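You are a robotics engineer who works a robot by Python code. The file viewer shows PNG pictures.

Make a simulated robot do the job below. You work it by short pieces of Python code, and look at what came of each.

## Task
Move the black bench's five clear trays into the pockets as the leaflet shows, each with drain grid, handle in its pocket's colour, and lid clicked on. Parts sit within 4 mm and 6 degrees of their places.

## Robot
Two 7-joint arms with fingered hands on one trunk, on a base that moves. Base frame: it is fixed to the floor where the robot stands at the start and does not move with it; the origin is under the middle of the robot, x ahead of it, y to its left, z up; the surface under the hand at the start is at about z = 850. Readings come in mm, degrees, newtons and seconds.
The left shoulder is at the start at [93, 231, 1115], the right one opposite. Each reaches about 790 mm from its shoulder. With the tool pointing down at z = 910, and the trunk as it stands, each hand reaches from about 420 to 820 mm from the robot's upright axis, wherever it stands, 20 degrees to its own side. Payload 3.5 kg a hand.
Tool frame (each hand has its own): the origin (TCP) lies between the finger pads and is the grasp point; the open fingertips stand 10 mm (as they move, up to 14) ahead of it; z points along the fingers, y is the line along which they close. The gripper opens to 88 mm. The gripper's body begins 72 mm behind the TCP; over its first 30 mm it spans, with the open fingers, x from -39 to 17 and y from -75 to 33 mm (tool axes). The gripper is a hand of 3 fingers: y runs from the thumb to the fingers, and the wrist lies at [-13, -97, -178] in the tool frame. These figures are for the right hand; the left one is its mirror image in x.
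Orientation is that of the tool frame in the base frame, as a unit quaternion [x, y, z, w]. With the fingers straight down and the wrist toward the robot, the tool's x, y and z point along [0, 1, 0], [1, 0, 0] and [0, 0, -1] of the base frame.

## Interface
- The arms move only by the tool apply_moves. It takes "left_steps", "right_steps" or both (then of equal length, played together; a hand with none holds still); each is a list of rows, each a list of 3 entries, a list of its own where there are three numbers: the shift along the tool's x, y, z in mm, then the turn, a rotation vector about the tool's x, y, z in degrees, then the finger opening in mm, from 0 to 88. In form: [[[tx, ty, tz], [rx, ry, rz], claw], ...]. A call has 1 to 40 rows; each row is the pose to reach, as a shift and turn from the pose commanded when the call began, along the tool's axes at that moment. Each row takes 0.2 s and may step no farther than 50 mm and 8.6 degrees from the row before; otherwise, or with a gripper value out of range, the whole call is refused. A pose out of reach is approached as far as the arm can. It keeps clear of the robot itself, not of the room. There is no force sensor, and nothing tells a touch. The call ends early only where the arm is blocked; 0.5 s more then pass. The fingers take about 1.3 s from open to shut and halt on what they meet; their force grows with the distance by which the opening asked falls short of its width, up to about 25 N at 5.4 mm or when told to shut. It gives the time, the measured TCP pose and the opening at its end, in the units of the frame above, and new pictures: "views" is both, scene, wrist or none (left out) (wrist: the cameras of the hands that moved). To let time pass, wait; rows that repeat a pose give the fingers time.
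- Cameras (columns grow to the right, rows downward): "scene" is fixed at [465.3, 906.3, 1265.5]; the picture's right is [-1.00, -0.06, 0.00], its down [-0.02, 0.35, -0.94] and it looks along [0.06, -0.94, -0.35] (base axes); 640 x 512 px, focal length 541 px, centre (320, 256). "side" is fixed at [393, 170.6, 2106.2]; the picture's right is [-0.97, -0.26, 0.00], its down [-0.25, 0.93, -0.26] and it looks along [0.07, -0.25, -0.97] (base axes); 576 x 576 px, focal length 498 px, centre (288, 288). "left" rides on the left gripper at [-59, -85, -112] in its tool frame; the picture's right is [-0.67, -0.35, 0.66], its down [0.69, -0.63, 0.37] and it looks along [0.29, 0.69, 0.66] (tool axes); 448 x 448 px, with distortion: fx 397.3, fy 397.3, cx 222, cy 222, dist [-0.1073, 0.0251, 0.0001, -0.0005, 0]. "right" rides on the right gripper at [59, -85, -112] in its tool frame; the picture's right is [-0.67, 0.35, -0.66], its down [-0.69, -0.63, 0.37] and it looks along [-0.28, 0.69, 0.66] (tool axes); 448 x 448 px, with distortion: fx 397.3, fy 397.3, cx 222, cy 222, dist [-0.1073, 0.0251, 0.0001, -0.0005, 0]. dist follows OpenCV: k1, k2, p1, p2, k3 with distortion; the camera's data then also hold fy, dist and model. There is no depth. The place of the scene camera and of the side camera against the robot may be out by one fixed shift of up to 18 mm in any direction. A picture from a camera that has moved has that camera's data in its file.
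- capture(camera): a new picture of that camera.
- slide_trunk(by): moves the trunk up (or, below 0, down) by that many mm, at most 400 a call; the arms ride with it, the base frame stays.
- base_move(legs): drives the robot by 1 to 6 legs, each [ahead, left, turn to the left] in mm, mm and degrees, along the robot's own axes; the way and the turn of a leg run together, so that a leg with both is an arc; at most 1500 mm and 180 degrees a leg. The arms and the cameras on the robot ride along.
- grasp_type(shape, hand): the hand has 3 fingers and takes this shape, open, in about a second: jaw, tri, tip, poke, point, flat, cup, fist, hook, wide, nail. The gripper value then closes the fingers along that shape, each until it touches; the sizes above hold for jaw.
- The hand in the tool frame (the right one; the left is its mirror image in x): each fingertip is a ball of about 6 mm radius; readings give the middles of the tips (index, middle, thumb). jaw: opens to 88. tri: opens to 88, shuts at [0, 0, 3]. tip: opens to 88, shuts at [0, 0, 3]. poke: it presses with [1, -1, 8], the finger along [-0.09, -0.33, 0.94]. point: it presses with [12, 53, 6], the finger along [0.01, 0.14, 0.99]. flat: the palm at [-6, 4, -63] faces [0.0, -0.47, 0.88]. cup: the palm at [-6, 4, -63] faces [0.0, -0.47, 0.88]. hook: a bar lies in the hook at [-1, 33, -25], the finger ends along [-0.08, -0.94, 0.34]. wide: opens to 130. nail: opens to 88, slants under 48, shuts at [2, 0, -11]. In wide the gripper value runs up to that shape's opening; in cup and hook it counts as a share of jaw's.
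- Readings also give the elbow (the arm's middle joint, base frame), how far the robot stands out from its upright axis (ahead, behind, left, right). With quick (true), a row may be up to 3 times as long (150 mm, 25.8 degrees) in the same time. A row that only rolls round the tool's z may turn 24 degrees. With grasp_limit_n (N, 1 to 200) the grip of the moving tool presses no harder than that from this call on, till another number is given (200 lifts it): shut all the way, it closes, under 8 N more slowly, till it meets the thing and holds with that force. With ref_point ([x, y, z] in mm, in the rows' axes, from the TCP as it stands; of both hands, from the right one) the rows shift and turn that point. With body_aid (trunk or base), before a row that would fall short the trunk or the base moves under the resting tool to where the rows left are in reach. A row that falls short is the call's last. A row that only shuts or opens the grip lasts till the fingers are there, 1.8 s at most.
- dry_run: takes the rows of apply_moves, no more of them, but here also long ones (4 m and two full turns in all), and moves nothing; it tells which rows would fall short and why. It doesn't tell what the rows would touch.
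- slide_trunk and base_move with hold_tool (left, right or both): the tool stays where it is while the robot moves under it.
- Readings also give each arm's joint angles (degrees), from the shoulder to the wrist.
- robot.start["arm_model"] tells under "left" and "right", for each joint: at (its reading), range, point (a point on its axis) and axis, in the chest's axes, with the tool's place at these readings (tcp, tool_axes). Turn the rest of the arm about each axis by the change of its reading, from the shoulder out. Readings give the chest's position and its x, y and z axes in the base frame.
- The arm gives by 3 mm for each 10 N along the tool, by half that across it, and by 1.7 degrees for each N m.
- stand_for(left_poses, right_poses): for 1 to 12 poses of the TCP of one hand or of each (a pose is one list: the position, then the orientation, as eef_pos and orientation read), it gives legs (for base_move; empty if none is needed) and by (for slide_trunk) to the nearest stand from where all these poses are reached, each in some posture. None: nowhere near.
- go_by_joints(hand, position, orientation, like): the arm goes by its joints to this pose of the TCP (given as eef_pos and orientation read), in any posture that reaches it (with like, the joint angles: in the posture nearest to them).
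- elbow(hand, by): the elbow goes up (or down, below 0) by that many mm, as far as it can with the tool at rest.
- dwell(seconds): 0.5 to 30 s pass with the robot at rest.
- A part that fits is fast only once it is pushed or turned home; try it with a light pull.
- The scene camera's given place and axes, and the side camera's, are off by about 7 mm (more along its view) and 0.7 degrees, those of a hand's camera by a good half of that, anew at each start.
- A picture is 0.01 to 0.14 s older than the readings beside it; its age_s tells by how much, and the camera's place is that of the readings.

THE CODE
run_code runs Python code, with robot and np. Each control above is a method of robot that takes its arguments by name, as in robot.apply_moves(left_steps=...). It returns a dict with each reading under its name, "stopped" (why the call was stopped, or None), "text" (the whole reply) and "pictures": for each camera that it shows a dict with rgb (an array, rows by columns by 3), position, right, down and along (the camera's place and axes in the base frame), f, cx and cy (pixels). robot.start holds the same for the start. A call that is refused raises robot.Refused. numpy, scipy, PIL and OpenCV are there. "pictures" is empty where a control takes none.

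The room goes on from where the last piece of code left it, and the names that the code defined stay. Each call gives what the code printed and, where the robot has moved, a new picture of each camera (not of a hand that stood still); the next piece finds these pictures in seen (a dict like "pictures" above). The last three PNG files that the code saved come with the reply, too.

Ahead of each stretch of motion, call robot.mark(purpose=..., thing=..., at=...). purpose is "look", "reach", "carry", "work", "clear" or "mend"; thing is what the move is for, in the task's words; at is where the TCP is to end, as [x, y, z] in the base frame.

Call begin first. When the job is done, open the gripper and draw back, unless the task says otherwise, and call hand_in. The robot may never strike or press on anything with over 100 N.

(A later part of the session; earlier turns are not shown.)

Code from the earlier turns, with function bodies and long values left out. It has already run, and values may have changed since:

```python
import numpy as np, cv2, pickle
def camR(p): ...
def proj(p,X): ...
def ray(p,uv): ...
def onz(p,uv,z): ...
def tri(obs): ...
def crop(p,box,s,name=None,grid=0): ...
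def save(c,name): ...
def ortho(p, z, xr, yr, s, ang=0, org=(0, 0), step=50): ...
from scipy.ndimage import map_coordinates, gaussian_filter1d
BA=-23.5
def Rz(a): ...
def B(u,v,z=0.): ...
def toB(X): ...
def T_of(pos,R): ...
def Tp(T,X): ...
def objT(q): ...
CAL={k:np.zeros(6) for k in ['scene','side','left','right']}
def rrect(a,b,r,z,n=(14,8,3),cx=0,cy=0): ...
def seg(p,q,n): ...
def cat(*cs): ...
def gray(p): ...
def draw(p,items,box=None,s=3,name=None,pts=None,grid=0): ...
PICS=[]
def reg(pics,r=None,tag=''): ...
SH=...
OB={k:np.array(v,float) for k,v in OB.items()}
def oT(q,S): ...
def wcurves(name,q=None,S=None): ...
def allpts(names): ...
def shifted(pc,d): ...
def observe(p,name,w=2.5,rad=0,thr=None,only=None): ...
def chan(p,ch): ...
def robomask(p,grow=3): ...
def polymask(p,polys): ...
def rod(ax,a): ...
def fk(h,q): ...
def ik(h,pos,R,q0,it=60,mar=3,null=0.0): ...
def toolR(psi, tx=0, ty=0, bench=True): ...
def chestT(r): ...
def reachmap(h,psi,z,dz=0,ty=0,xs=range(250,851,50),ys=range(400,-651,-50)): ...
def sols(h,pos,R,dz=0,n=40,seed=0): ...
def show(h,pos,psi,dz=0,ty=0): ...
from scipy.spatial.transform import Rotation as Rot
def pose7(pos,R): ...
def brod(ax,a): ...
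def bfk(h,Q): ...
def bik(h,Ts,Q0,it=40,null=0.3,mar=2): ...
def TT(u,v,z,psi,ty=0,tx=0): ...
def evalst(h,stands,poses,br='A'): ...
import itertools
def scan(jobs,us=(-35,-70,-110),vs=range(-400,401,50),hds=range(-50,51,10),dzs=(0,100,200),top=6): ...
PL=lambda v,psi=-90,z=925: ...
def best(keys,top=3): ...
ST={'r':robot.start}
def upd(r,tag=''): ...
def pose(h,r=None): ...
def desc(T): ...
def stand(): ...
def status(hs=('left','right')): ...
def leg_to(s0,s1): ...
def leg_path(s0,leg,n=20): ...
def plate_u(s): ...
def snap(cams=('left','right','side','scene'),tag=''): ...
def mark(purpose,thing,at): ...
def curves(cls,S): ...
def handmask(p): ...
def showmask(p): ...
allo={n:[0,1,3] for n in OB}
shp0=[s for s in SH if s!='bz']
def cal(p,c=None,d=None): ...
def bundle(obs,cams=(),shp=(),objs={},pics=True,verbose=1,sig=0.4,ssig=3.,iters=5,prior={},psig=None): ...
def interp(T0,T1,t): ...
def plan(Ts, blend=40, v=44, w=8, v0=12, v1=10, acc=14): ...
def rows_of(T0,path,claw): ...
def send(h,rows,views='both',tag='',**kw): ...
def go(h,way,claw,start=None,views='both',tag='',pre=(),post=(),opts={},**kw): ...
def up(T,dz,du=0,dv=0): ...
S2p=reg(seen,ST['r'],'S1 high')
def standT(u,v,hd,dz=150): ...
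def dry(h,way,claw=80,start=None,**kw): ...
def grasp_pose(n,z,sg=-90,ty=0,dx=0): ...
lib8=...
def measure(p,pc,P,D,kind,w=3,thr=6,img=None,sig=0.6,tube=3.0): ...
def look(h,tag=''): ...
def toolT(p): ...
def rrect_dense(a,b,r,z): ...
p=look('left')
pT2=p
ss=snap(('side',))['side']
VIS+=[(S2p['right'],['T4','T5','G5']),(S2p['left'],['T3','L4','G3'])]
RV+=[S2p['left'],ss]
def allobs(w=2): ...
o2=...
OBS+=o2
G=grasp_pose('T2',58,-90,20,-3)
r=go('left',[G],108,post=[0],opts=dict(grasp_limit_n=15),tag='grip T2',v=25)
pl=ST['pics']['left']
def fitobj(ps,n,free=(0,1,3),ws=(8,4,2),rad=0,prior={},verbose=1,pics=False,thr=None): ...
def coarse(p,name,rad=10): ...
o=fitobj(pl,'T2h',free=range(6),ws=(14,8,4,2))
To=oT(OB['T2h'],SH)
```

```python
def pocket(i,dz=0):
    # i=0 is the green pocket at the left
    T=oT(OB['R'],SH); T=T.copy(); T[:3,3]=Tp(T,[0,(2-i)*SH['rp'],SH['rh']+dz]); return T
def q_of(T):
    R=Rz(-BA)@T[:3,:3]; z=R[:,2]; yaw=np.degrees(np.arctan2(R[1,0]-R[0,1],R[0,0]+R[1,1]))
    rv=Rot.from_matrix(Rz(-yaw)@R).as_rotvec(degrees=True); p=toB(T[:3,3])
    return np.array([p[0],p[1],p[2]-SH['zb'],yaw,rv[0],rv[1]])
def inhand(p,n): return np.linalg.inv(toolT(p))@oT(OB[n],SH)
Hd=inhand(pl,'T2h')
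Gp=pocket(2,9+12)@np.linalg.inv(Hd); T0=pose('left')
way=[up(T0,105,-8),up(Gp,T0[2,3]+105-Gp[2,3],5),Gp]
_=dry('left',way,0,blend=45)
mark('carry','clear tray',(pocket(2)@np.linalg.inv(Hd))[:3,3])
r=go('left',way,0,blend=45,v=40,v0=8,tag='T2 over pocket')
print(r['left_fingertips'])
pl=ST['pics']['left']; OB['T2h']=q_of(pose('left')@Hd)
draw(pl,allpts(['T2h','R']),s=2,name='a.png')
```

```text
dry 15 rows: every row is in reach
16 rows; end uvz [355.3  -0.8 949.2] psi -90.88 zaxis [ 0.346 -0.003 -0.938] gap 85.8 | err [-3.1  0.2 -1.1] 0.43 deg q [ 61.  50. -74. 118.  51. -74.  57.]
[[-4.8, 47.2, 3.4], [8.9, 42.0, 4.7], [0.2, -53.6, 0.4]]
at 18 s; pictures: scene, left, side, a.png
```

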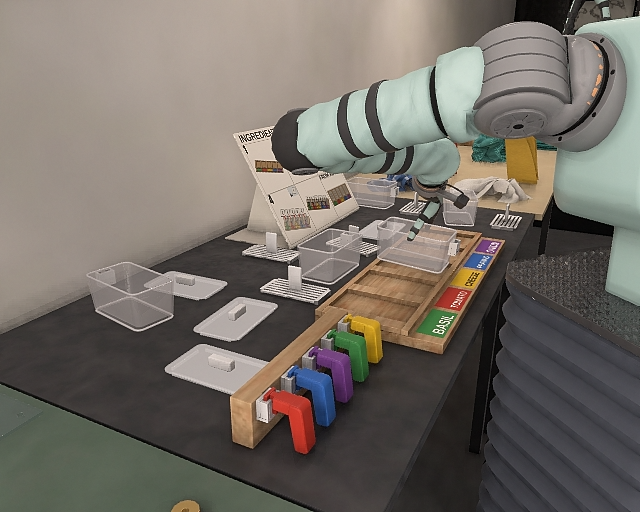

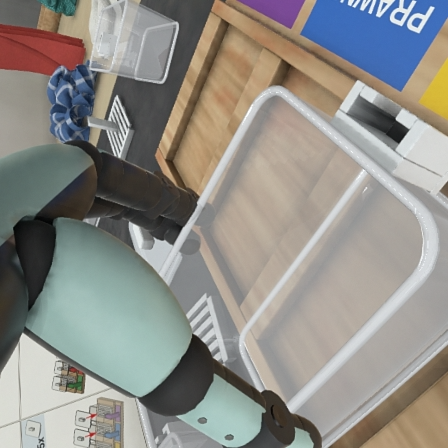

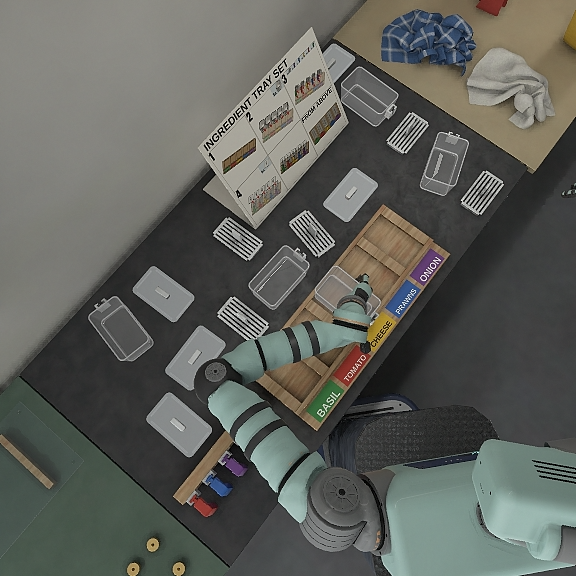

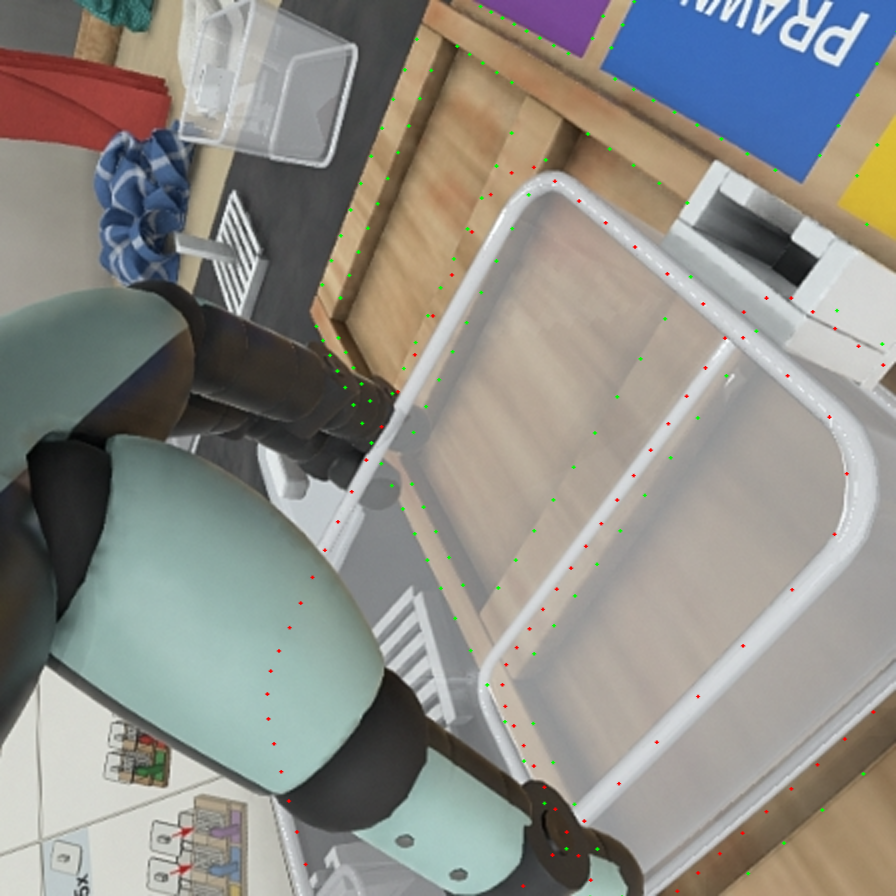

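```python
def hullmask(p,P,grow=3):
    uv=proj(cal(p),P); m=np.zeros(p['rgb'].shape[:2],np.uint8); cv2.fillConvexPoly(m,cv2.convexHull(np.round(uv).astype(np.int32)),1)
    return cv2.dilate(m,np.ones((2*grow+1,2*grow+1),np.uint8))>0
def box_pts(x,y,z): return np.array(list(itertools.product(x,y,z)),float)
def sockmask(p,n): return hullmask(p,Tp(oT(OB[n],SH),box_pts((-90,-73),(-17,17),(36,67))),2)
def traymask(p,n): return hullmask(p,allpts([n])[0],6)|sockmask(p,n)
def obs_masked(p,n,extra,**kw):
    m0=p.get('mask'); p['mask']=extra if m0 is None else (m0|extra)
    o=observe(p,n,**kw); p['mask']=m0; return o
o=fitobj(pl,'T2h',free=range(6),ws=(14,8,4,2))
for w in (4,2):
    oR=obs_masked(pl,'R',traymask(pl,'T2h'),w=w,thr=5)
    bundle(OBS+oR+o,cams=list(CAL),shp=shp0,objs={**allo,'T2h':[0,1,2,3,4,5]},verbose=1+(w==2),iters=4)
draw(pl,allpts(['T2h','R']),s=2,name='a.png',pts=np.concatenate([x['q'] for x in o+oR]))
To=oT(OB['T2h'],SH); print(np.round(Tp(np.linalg.inv(To)@toolT(pl),ST['r']['left_fingertips']),1))
print(np.round(OB['T2h'],2),np.round(q_of(pocket(2)),2))
```

```text
le19:n55,0.12
T2h [362.72   1.93  34.67  -0.77  -0.84  -4.1 ] [0.08 0.07 0.09 0.06 0.05 0.05]
si3:n1039,0.11 sc0:n1115,0.17 le2:n316,0.14 ri1:n289,0.11 si7:n509,0.10 le6:n310,0.11 ri5:n290,0.10 ri9:n249,0.08 le10:n246,0.13 si15:n289,0.13 le14:n69,0.14 le19:n115,0.13
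si3:n1039,0.11 sc0:n1115,0.17 le2:n316,0.14 ri1:n289,0.11 si7:n509,0.10 le6:n310,0.11 ri5:n290,0.10 ri9:n249,0.08 le10:n246,0.13 si15:n289,0.13 le14:n69,0.14 le19:n115,0.12
scene [ -5.92  -9.08 -23.93   0.16   0.55  -0.08] [1.38 1.29 1.34 0.02 0.07 0.03]
side [ -0.67   3.84 -14.5   -0.05   0.02   0.22] [1.12 1.04 1.6  0.04 0.05 0.07]
left [-0.21  0.21  3.59  0.18  0.23 -0.14] [0.97 0.45 0.97 0.07 0.06 0.07]
right [-0.13 -0.49 -1.82  0.03 -0.09  0.31] [0.89 0.76 1.04 0.08 0.07 0.08]
{'zb': 852.16, 'ta': 72.39, 'tb': 42.47, 'tr': 11.74, 'tH': 70.01, 'ba': 67.83, 'bb': 37.87, 'br': 11.86, 'la': 74.87, 'lb': 44.86, 'lr': 13.41, 'lz': 7.38, 'ga': 63.92, 'gb': 34.01, 'gz': 8.04, 'rp': 109.8, 'rw': 41.44, 'rl': 71.59, 'rt': 11.26, 'rH': 26.82, 'rh': 17.88, 'ro': 288.32, 'lx0': 89.06, 'lx1': 135.09, 'lw': 48.76} sd zb 1.45
 pic 6 left [ 0.15  0.2   0.33  0.02 -0.04 -0.02]
 pic 5 right [ 0.39  0.43 -0.54 -0.04 -0.01  0.1 ]
 pic 9 right [-0.15 -0.25  0.41  0.01 -0.01 -0.02]
 pic 10 left [ 0.05  0.18  0.42  0.02 -0.01 -0.03]
 pic 14 left [ 0.29 -0.11  0.07 -0.01 -0.05  0.08]
 pic 19 left [-0.13  0.09  0.1  -0.05  0.09 -0.06]
[[ -7.  -50.8  57.2]
 [  6.6 -45.6  59.9]
 [ -2.7  49.9  63.2]]
[362.98   2.08  34.58  -0.72  -0.75  -3.98] [359.35   5.6   17.88  -0.28   0.     0.  ]
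at 18 s; pictures: a.png
```

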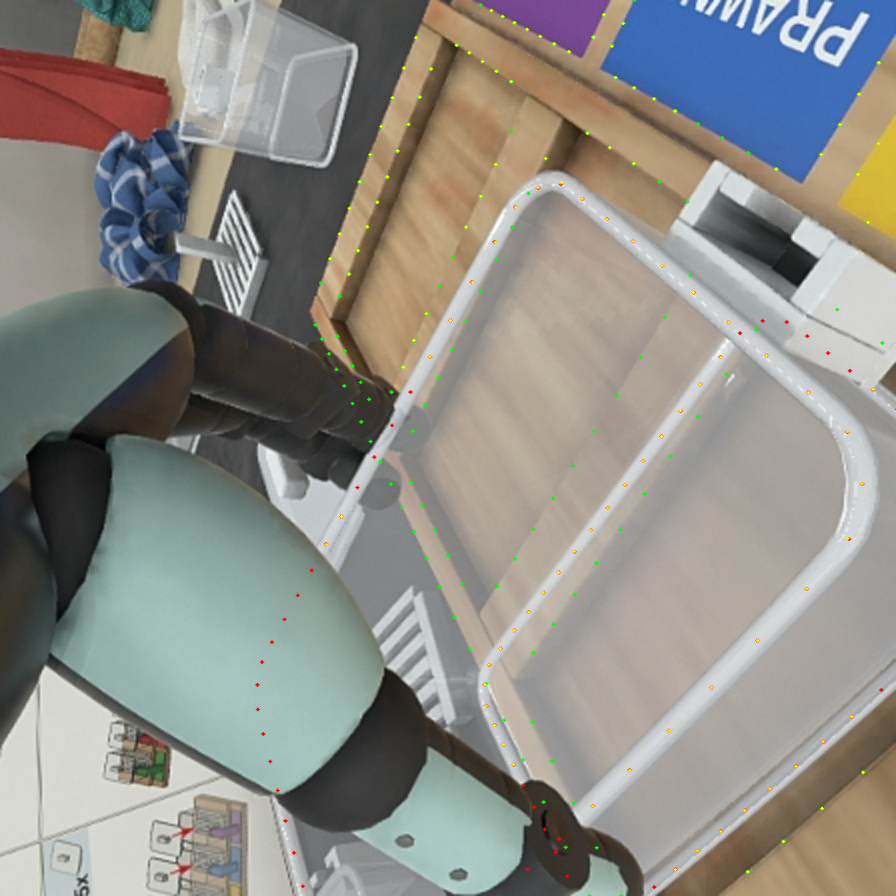

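```python
OBS+=oR
def place_move(h,p,n,Tobj_list,claw=0,**kw):
    Tt=toolT(p); Hd=np.linalg.inv(Tt)@oT(OB[n],SH)
    r=go(h,[T@np.linalg.inv(Hd) for T in Tobj_list],claw,start=Tt,**kw)
    OB[n]=q_of(pose(h)@Hd); return r
def refit(h,n,ws=(8,4,2),rack=True,mask=None,show=True):
    p=ST['pics'][h]
    if rack:
        for w in (3,2):
            oR=obs_masked(p,'R',(mask or traymask)(p,n),w=w,thr=5)
            if oR: bundle(oR,verbose=0,iters=3)
    o=fitobj(p,n,free=range(6),ws=ws)
    if rack: print('pic d',np.round(p.get('d',np.zeros(6)),2),sum(len(x['idx']) for x in oR))
    if show: draw(p,allpts([n,'R']),s=2,name='a.png',pts=np.concatenate([x['q'] for x in o]))
    return p
r=place_move('left',pl,'T2h',[pocket(2,12)],v=12,w=2,v0=5,v1=4,tag='T2 at rails')
pl=refit('left','T2h'); print(np.round(q_of(pocket(2)),2),r['left_fingertips'])
```

```text
3 rows; end uvz [356.    3.4 944.9] psi -90.53 zaxis [ 0.279  0.01  -0.96 ] gap 85.8 | err [-0.2  1.5  0.2] 0.22 deg q [ 61.  51. -74. 116.  54. -70.  55.]
le21:n53,0.12
T2h [359.58   5.74  29.47  -0.13  -0.05  -0.39] [0.08 0.07 0.09 0.06 0.05 0.05]
pic d [ 0.01  0.76 -0.09 -0.03 -0.07  0.04] 57
[359.35   5.6   17.88  -0.28   0.     0.  ] [[-4.8, 47.2, 3.4], [8.9, 42.0, 4.7], [0.2, -53.6, 0.4]]
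at 18 s; pictures: scene, left, side, a.png
```

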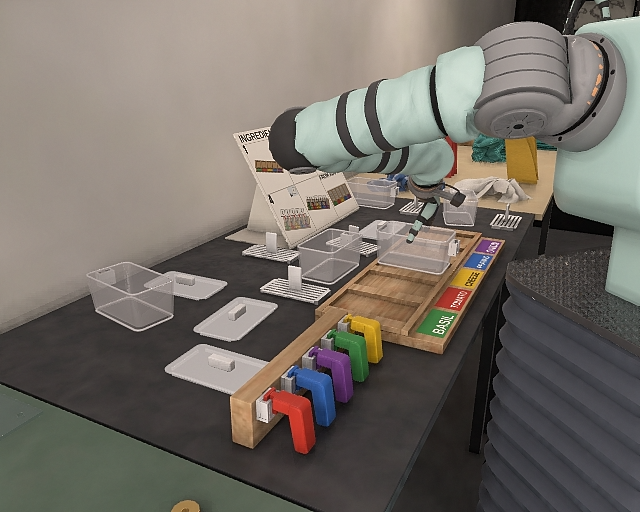

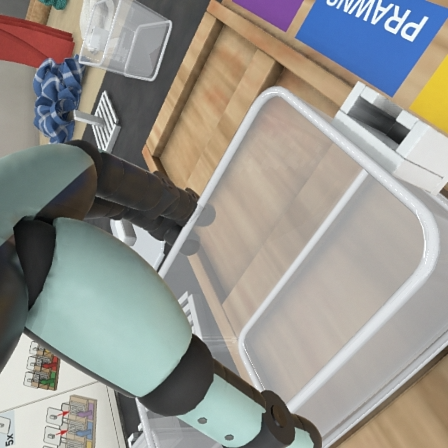

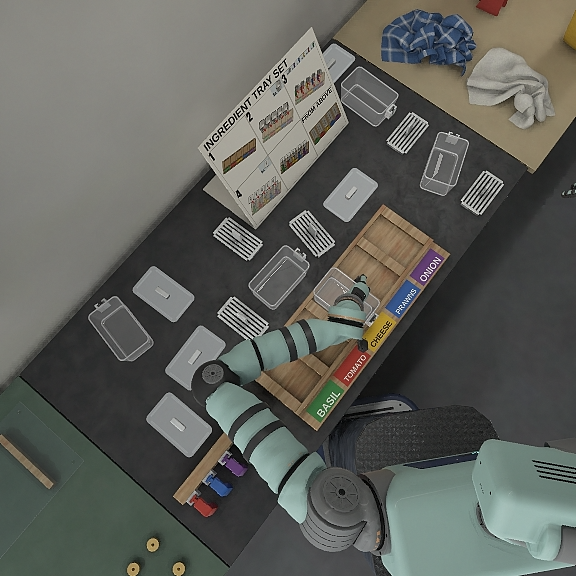

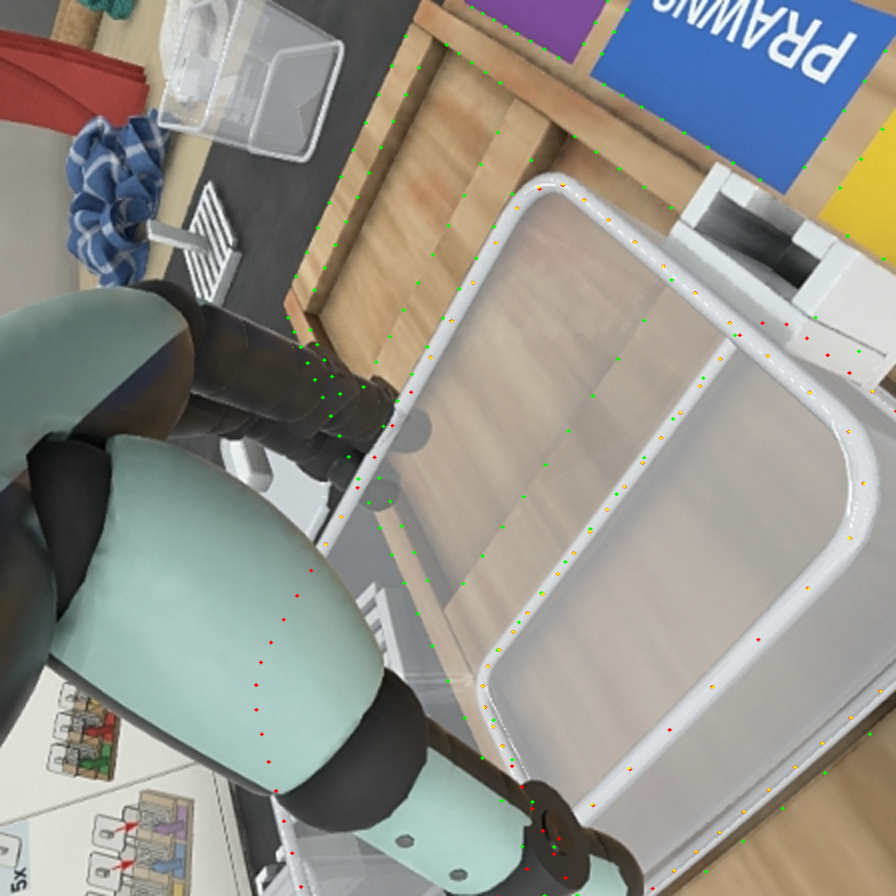

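```python
r=place_move('left',pl,'T2h',[pocket(2,-0.3)],v=8,w=2,v0=5,v1=3,post=[106],tag='T2 released')
pl=refit('left','T2h'); print(np.round(q_of(pocket(2)),2),r['left_fingertips'])
```

```text
3 rows; end uvz [358.3   3.  932.3] psi -90.47 zaxis [ 0.27   0.016 -0.963] gap 107.9 | err [ 1.5 -0.7 -0.8] 0.46 deg q [ 60.  51. -74. 115.  53. -68.  54.]
le23:n58,0.14
T2h [360.22   7.41  18.3   -0.34   0.02   0.06] [0.07 0.1  0.11 0.07 0.05 0.04]
pic d [-0.07 -0.83  0.48  0.04  0.08  0.  ] 59
[359.35   5.6   17.88  -0.28   0.     0.  ] [[-5.7, 59.0, -2.9], [9.4, 58.9, -1.3], [-2.3, -59.8, -3.7]]
at 20 s; pictures: scene, left, side, a.png
```

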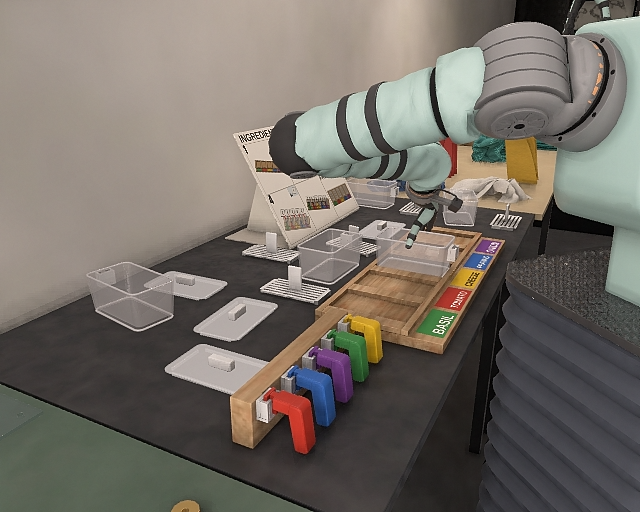

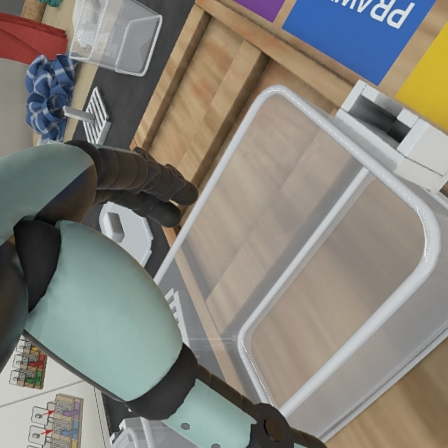

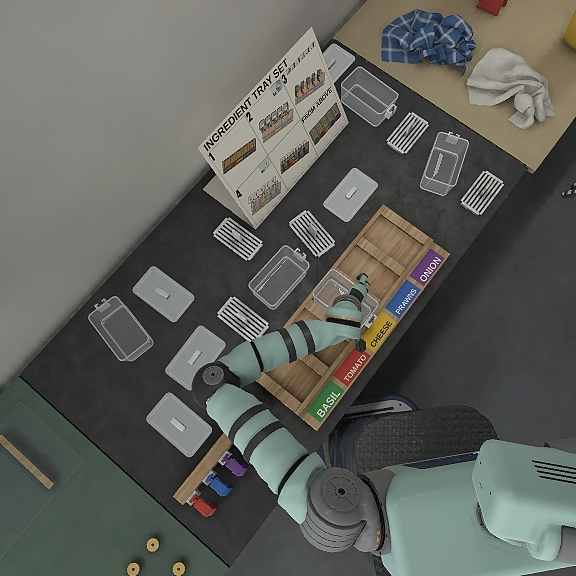

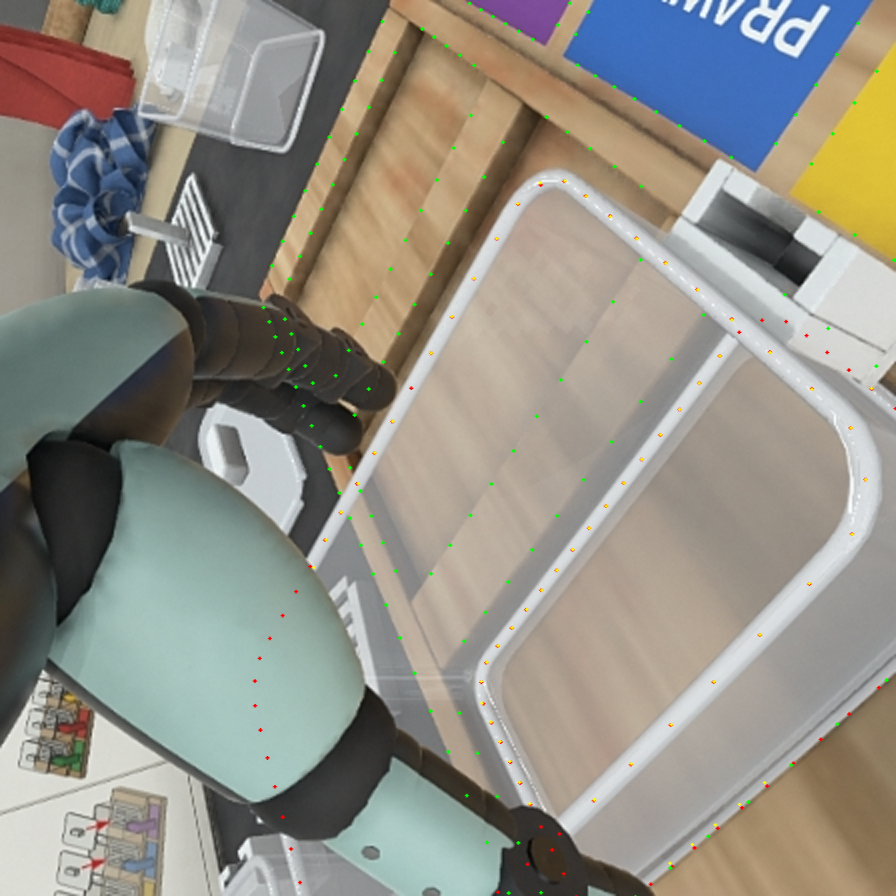

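```python
OB['Tp2']=OB['T2h'].copy()
st=tuple(stand())+(150,)
Q,m=evalst('left',[st],[TT(359,115,930,-90,-20),TT(359,115,1010,-90,-20),TT(359,225,930,-90,-20),TT(359,225,1010,-90,-20),TT(526,57,910,-2.4),TT(359,115,930,-90),TT(359,115,1010,-90),TT(359,-104,930,-90)]); print(np.round(m)); print(np.round(Q[0]))
G=grasp_pose('T1',57,-90,-20,-4); T0=pose('left')
way=[up(T0,70,5),TT(560,230,1030,-5,0),up(G,100,-30),up(G,42,-10)]
_=dry('left',way+[G],108,blend=[30,100,50,0])
```

```text
[[32. 25. 24. 17. 52. 20. 14. 58.]]
[[  20.   53.  -28.  112.   99.  -72.   15.]
 [  27.   60.  -25.  119.  107.  -78.   25.]
 [  -2.   63.  -11.  120.  108.  -71.    2.]
 [  -0.   70.   -2.  127.  118.  -76.   12.]
 [  39.   34.  -37.   90.   49. -112.  115.]
 [  19.   54.  -32.  124.   73.  -74.   25.]
 [  28.   61.  -28.  130.   85.  -81.   35.]
 [  70.   35.  -77.   83.   75.  -49.   35.]]
dry 27 rows: every row is in reach
at 20 s; pictures: scene, side
```

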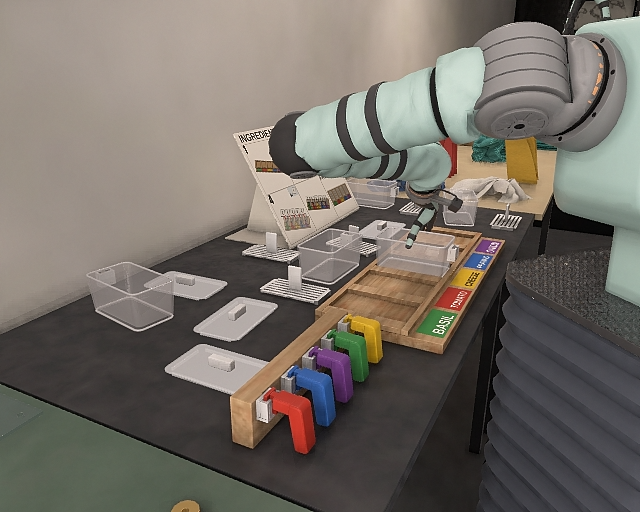

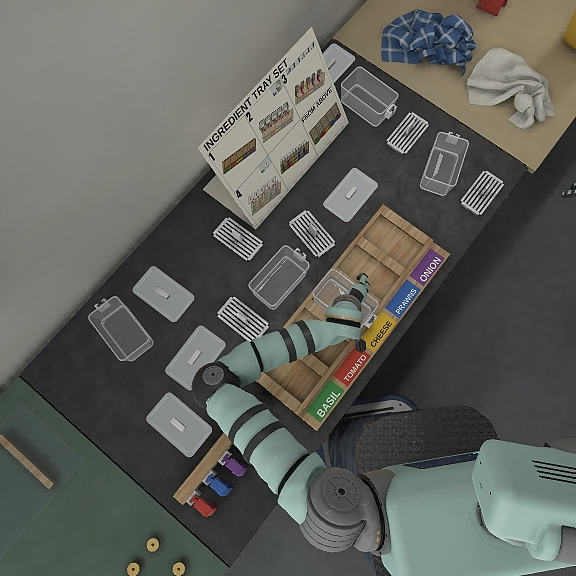

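```python
mark('reach','clear tray',G[:3,3])
r=go('left',way,106,blend=[30,100,50],v0=10,tag='hover T1')
pl=ST['pics']['left']
def addview(p,names,rack=None,ws=(6,3,2),v=2):
    global OBS
    for w in ws:
        o=[x for n in names for x in observe(p,n,w=w)]
        if rack is not None: o+=obs_masked(p,'R',rack,w=min(w,3),thr=5)
        bundle(OBS+o,cams=list(CAL),shp=shp0,objs=allo,verbose=v*(w==ws[-1]),iters=3)
    OBS=OBS+o; return o
o=addview(pl,['T1'])
draw(pl,allpts(['T1','L3','L2','L1']),s=2,name='a.png',pts=np.concatenate([x['q'] for x in o])); print(OB['T1'])
```

```text
26 rows; end uvz [745.4 401.8 950.6] psi 78.25 zaxis [ 0.334 -0.072 -0.94 ] gap 106.7 | err [ 0.8 -2.  -0.6] 0.31 deg q [ 50.  75. -65.  64.  79. -93. 166.]
si3:n1039,0.11 sc0:n1115,0.17 le2:n316,0.14 ri1:n289,0.11 si7:n509,0.10 le6:n310,0.10 ri5:n290,0.11 ri9:n249,0.08 le10:n246,0.13 si15:n289,0.13 le14:n69,0.14 le19:n60,0.15 le25:n63,0.11
scene [ -5.95  -8.87 -24.25   0.16   0.55  -0.09] [1.04 1.21 0.96 0.02 0.05 0.02]
side [ -0.73   3.79 -14.7   -0.05   0.02   0.21] [1.08 1.   1.21 0.04 0.05 0.05]
left [-0.15  0.23  3.63  0.18  0.23 -0.14] [0.85 0.43 0.88 0.06 0.05 0.06]
right [-0.14 -0.42 -1.71  0.03 -0.1   0.3 ] [0.83 0.69 0.95 0.07 0.07 0.07]
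{'zb': 851.87, 'ta': 72.41, 'tb': 42.48, 'tr': 11.65, 'tH': 70.04, 'ba': 67.82, 'bb': 37.88, 'br': 11.66, 'la': 74.89, 'lb': 44.88, 'lr': 13.41, 'lz': 7.39, 'ga': 63.94, 'gb': 34.02, 'gz': 8.05, 'rp': 109.84, 'rw': 41.45, 'rl': 71.62, 'rt': 11.26, 'rH': 26.84, 'rh': 17.91, 'ro': 288.41, 'lx0': 89.1, 'lx1': 135.19, 'lw': 48.77} sd zb 1.35
 pic 5 right [ 0.4   0.44 -0.54 -0.04 -0.01  0.1 ]
 pic 9 right [-0.14 -0.24  0.4   0.01 -0.01 -0.03]
 pic 10 left [ 0.06  0.17  0.45  0.02 -0.01 -0.03]
 pic 14 left [ 0.36 -0.    0.15 -0.01 -0.04  0.08]
 pic 19 left [-0.07  0.07  0.13 -0.04  0.1  -0.06]
 pic 25 left [-0.13 -0.07 -0.19 -0.01 -0.01  0.02]
[750.81187336 404.7458792    0.         168.51747196]
at 27 s; pictures: scene, left, side, a.png
```

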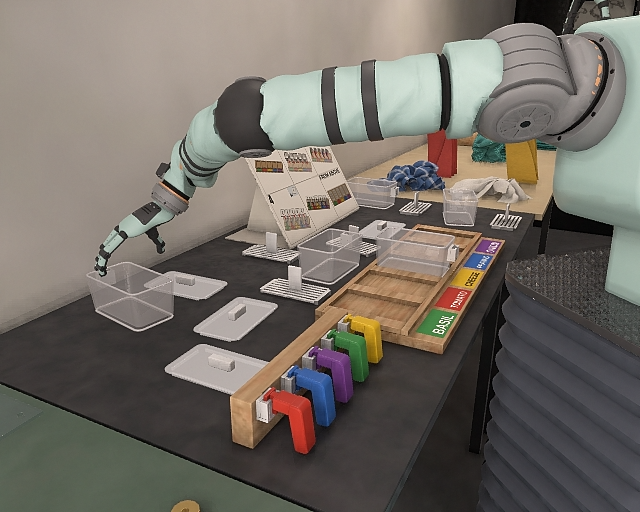

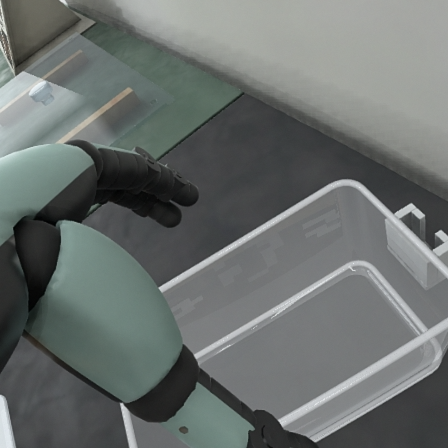

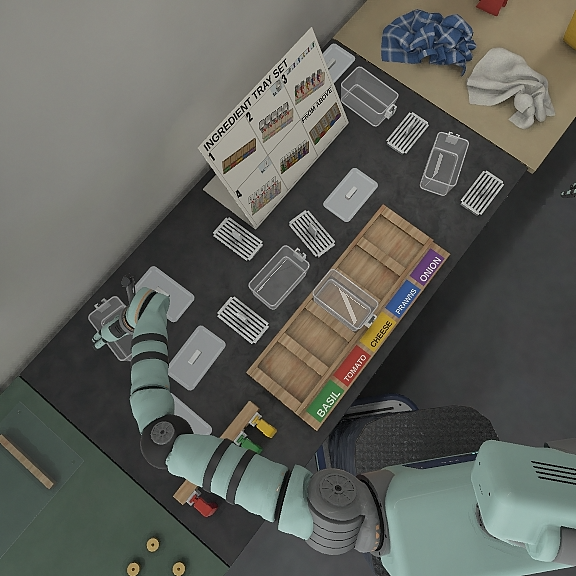

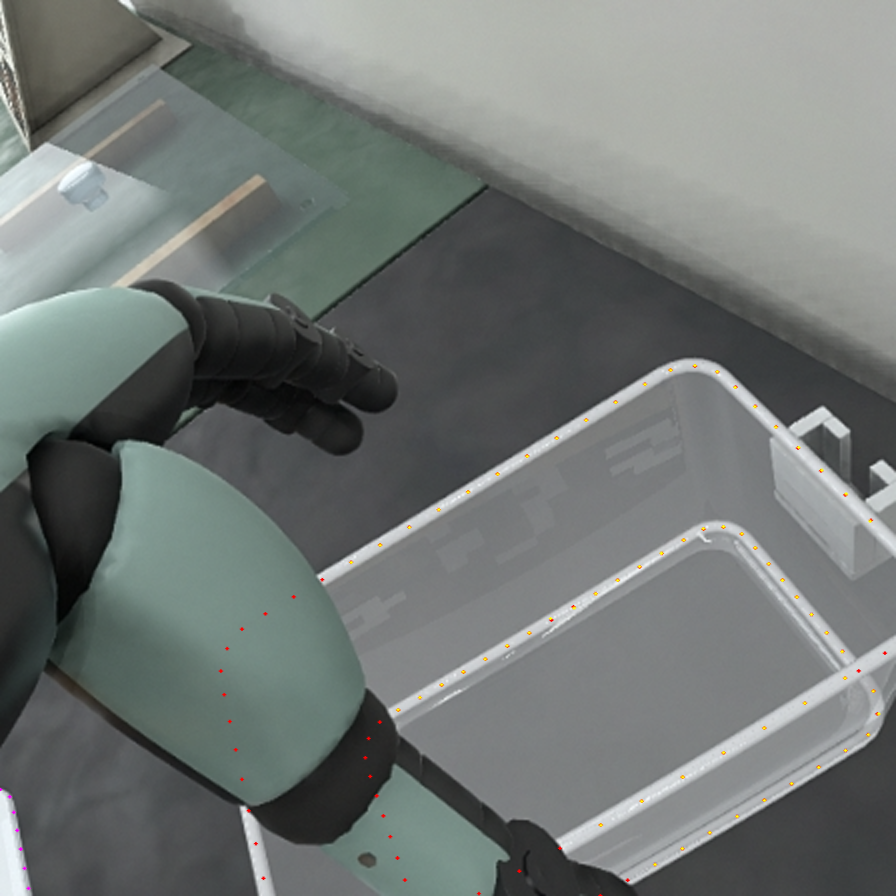

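```python
def tshift(T,x=0,y=0,z=0): return T@T_of([x,y,z],np.eye(3))
G=tshift(grasp_pose('T1',57,-90,-20,-4),y=2.5)
r=go('left',[G],106,start=toolT(pl),post=[0],opts=dict(grasp_limit_n=20),tag='grip T1',v=25)
print(r['left_fingertips'],r['clock'])
OB['T1h']=np.r_[OB['T1'],0,0]
pl=refit('left','T1h',ws=(14,8,4,2),rack=False)
def tips_in(p,n): print('tips in part',np.round(Tp(np.linalg.inv(oT(OB[n],SH))@toolT(p),p['r'][p['cam']+'_fingertips']),1).tolist())
tips_in(pl,'T1h')
```

```text
4 rows; end uvz [755.7 405.  911.7] psi 78.33 zaxis [ 0.34  -0.074 -0.937] gap 87.6 | err [ 0.4 -1.4  2.8] 0.46 deg q [ 48.  68. -65.  54.  74. -86. 162.]
[[-5.8, 50.1, 1.2], [8.8, 45.7, 3.3], [-0.4, -51.9, 1.4]] 29.0
le27:n51,0.11
T1h [750.17 406.53  -0.73 168.7    0.01   0.02] [0.08 0.08 0.13 0.1  0.05 0.09]
tips in part [[-11.9, -49.6, 61.3], [1.1, -45.3, 54.3], [-6.2, 52.3, 59.5]]
at 29 s; pictures: scene, left, side, a.png
```

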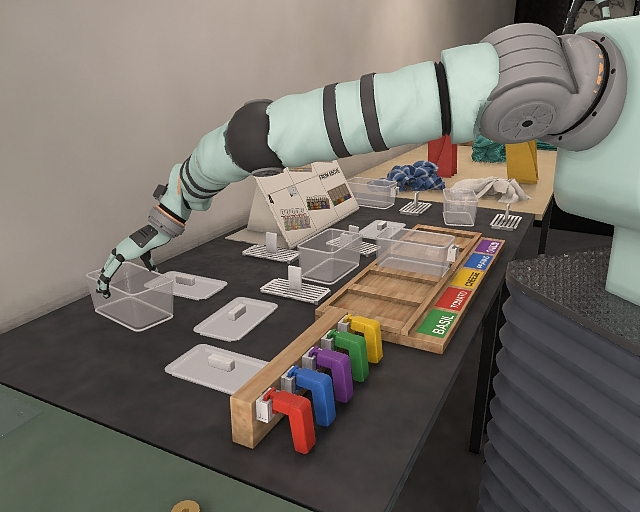

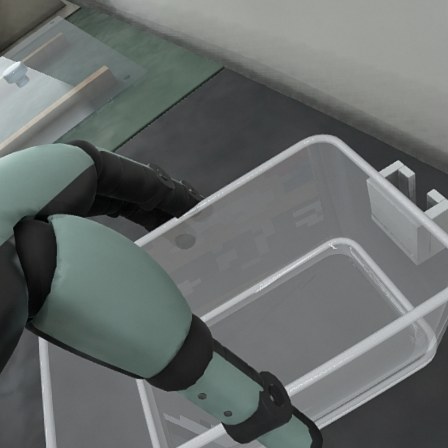

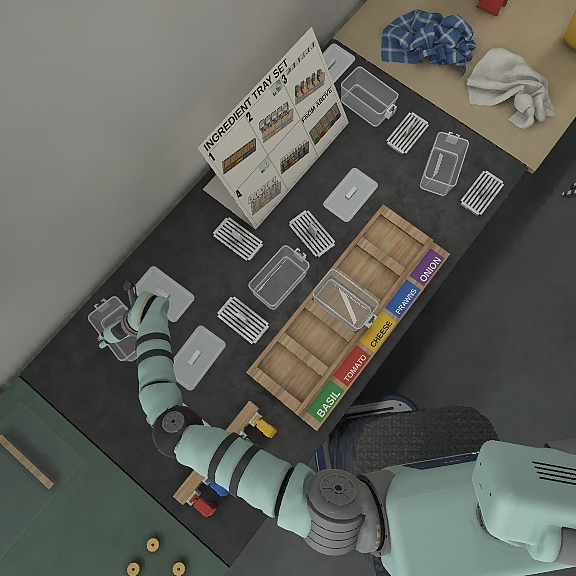

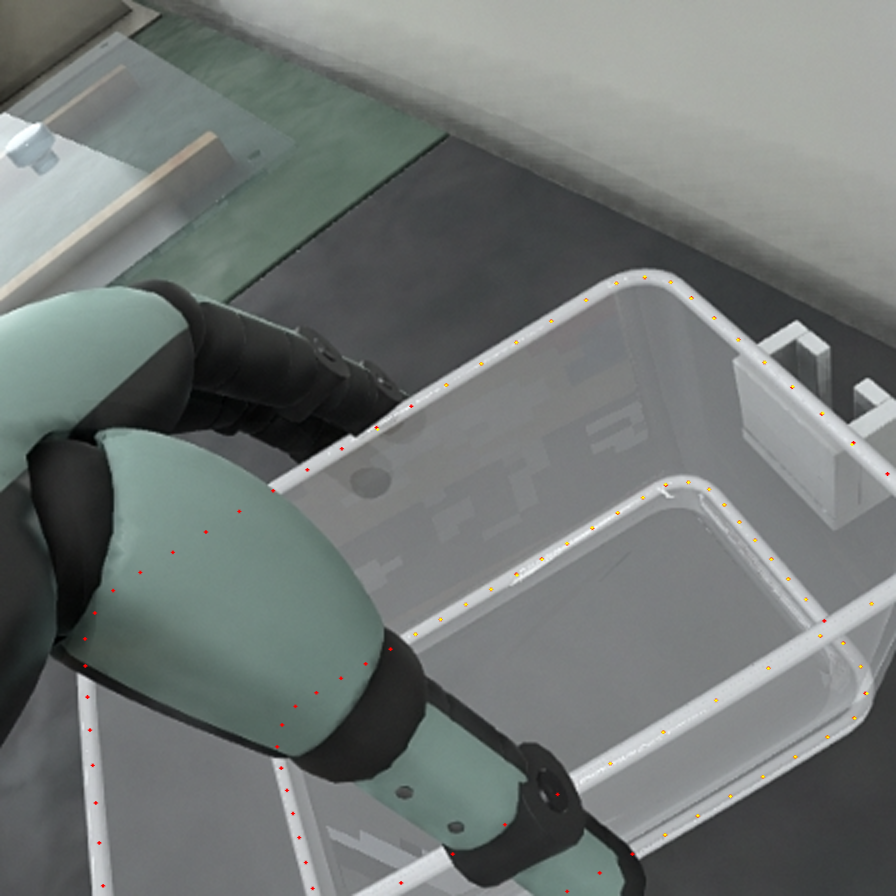

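```python
Tt=toolT(pl); Hd=inhand(pl,'T1h'); Hi=np.linalg.inv(Hd); q=OB['T1h']
def oP(u,v,z,yaw): return oT([u,v,z,yaw],SH)
pq=q_of(pocket(0))
objway=[oP(q[0]-12,q[1]-3,95,q[3]-5),oP(560,330,112,84),oP(pq[0]+6,pq[1],100,2),pocket(0,9+12)]
way=[T@Hi for T in objway]
r=dry('left',way+[pocket(0)@Hi],0,blend=[45,100,40,0])
if 'every row' in r['text']:
    mark('carry','clear tray',(pocket(0)@Hi)[:3,3])
    r=go('left',way,0,start=Tt,blend=[45,100,40],v=40,w=7.5,v0=8,tag='T1 over pocket'); print(r['left_fingertips'])
    OB['T1h']=q_of(pose('left')@Hd)
    pl=refit('left','T1h',ws=(16,8,4,2)); tips_in(pl,'T1h'); print(np.round(pq,2))
```

```text
dry 26 rows: every row is in reach
27 rows; end uvz [356.1 225.4 949. ] psi -90.55 zaxis [-0.35   0.015 -0.936] gap 81.4 | err [ 1.3 -0.3 -2.3] 0.55 deg q [ 33.  94. -62. 125. 123. -33. -18.]
[[-4.0, 49.2, 2.2], [7.9, 46.4, 4.6], [0.1, -49.5, 0.8]]
le29:n49,0.14
T1h [363.03 226.09  35.71  -0.47   1.43  -3.22] [0.07 0.09 0.13 0.11 0.05 0.1 ]
pic d [-0.17 -0.16  0.22  0.12  0.03 -0.  ] 115
tips in part [[-8.3, -48.9, 62.1], [1.6, -46.3, 55.1], [-3.8, 49.7, 60.3]]
[360.45 225.27  17.91  -0.28   0.     0.  ]
at 35 s; pictures: scene, left, side, a.png
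```

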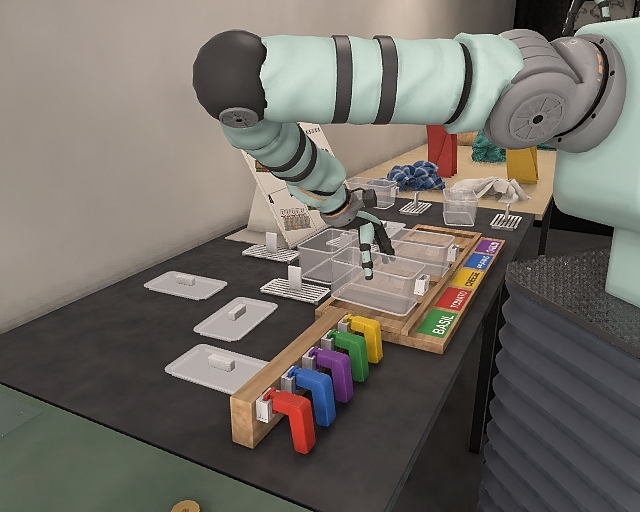

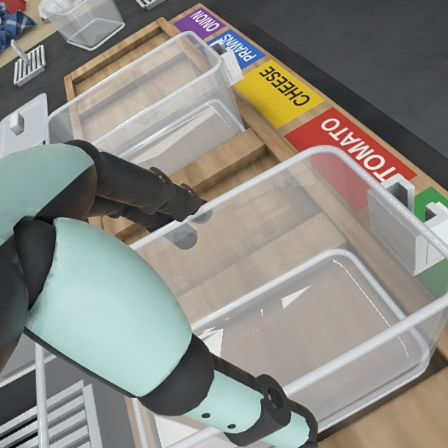

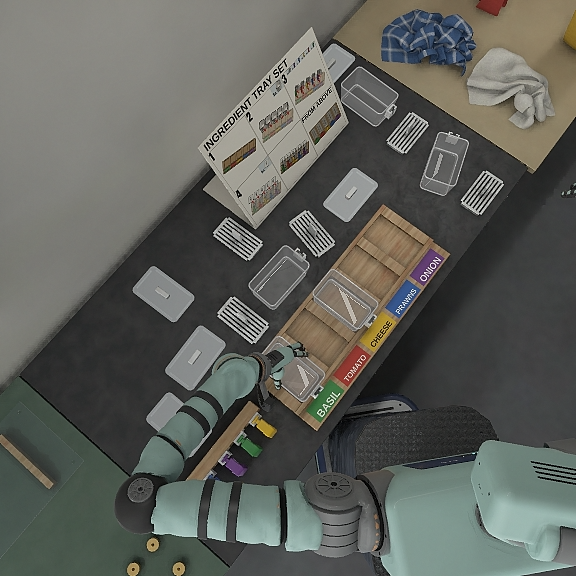

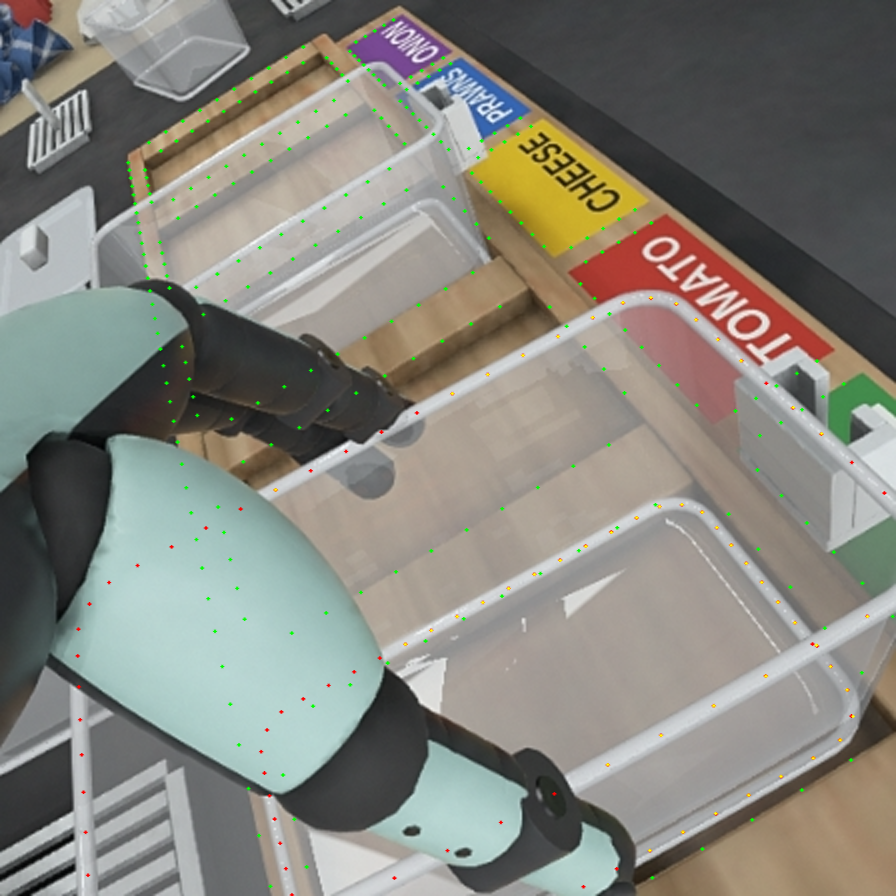

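```python
r=place_move('left',pl,'T1h',[pocket(0,11),pocket(0,-0.2)],v=9,w=2,v0=5,v1=3,blend=2,tag='T1 seated')
pl=refit('left','T1h'); print(np.round(q_of(pocket(0)),2)); tips_in(pl,'T1h')
```

```text
4 rows; end uvz [355.4 225.5 931.2] psi -89.99 zaxis [-0.399 -0.016 -0.917] gap 81.5 | err [-1.4 -0.  -0.2] 0.56 deg q [ 29.  91. -60. 121. 130. -33. -26.]
le31:n46,0.13
T1h [360.98 225.14  19.07  -0.95  -0.22  -0.31] [0.07 0.11 0.14 0.12 0.06 0.11]
pic d [ 0.94 -0.1  -0.61  0.05  0.08 -0.01] 121
[360.45 225.27  17.91  -0.28   0.     0.  ]
tips in part [[-11.0, -48.2, 60.9], [-0.3, -45.7, 53.7], [-7.1, 51.0, 58.1]]
at 36 s; pictures: scene, left, side, a.png
```

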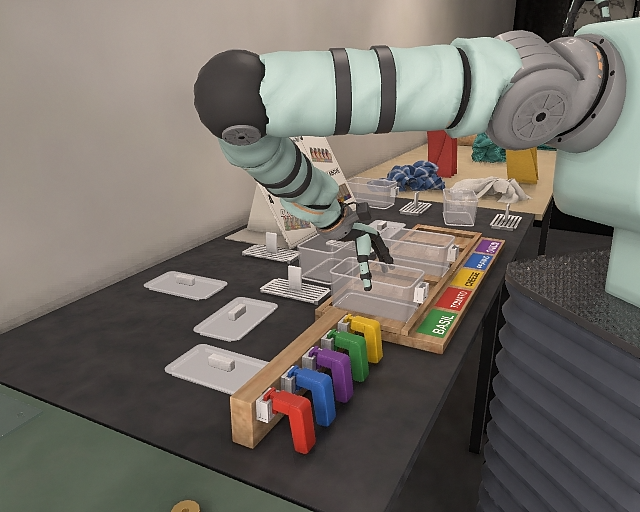

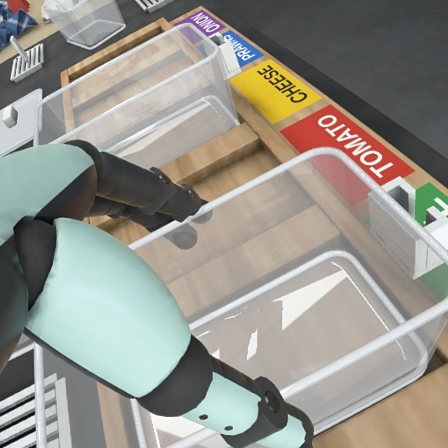

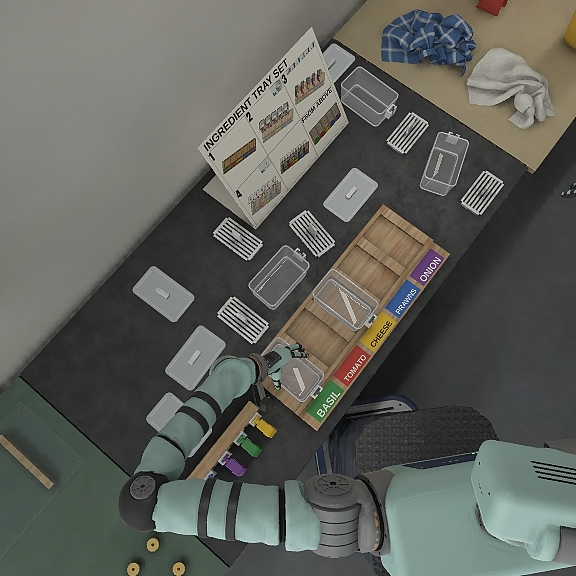

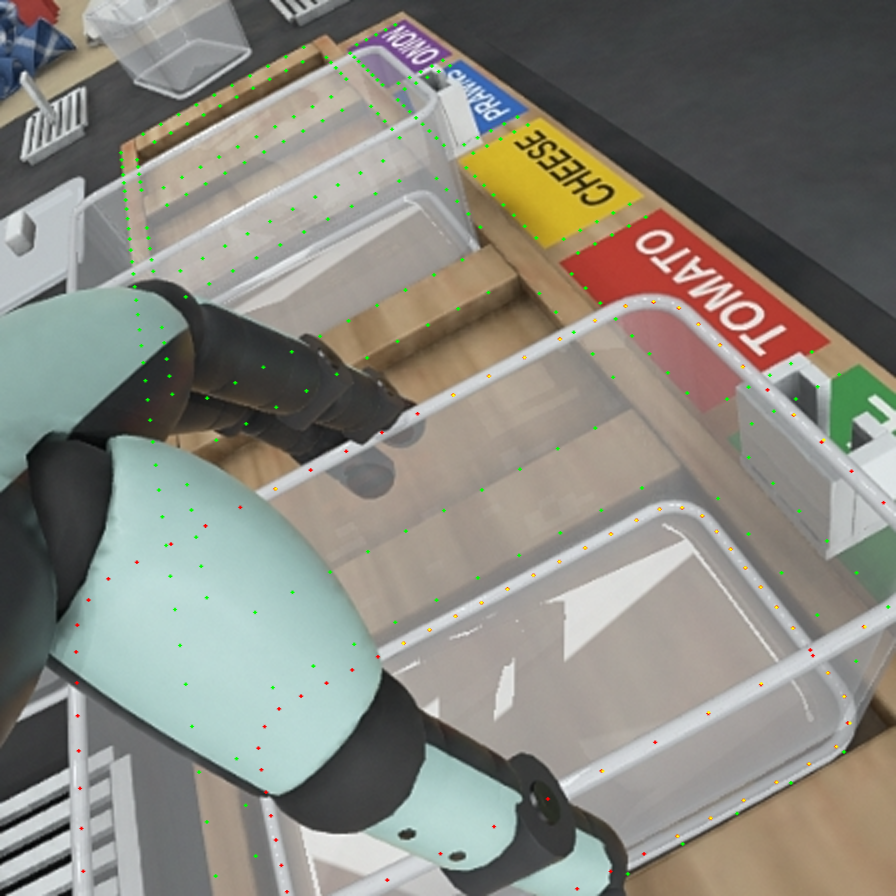

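```python
for p in PICS:
    if p['cam'] in('left','right'):
        M=np.linalg.inv(pose(p['cam'],p['r']))@T_of(p['position'],camR(p).T)
        print(p['id'],p['cam'],np.round(M[:3,3],2),np.round(Rot.from_matrix(M[:3,:3]).as_rotvec(degrees=True),2),p['age_s'])
```

```text
1 right [  58.56  -85.08 -112.16] [-41.65  47.07 130.72] 0.017
2 left [ -60.44  -86.36 -111.96] [ -41.51  -46.87 -130.89] 0.027
5 right [  59.55  -84.01 -111.62] [-41.64  46.96 130.77] 0.036
6 left [ -59.91  -85.09 -112.56] [ -41.56  -46.81 -130.77] 0.045
9 right [  57.76  -85.35 -113.87] [-41.48  46.99 130.89] 0.037
10 left [ -60.66  -84.87 -111.56] [ -41.58  -46.84 -130.8 ] 0.013
13 left [ -58.86  -83.98 -111.11] [ -41.79  -46.86 -130.7 ] 0.045
14 left [ -58.86  -83.98 -111.11] [ -41.79  -46.86 -130.7 ] 0.045
17 left [ -59.92  -86.03 -112.87] [ -41.78  -47.   -130.72] 0.035
19 left [ -58.49  -84.29 -112.39] [ -41.49  -46.91 -130.59] 0.045
21 left [ -59.51  -82.1  -112.17] [ -41.46  -46.76 -130.79] 0.027
23 left [ -58.75  -86.29 -113.4 ] [ -41.59  -46.85 -130.72] 0.024
25 left [ -59.74  -85.34 -112.92] [ -41.42  -46.88 -130.87] 0.032
27 left [ -57.31  -84.15 -113.14] [ -41.39  -46.7  -130.78] 0.045
29 left [ -60.34  -84.94 -111.92] [ -41.7   -46.92 -130.85] 0.036
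31 left [ -58.46  -84.07 -114.81] [ -41.31  -46.75 -130.9 ] 0.035
at 36 s; pictures: none, as the robot has not moved
```

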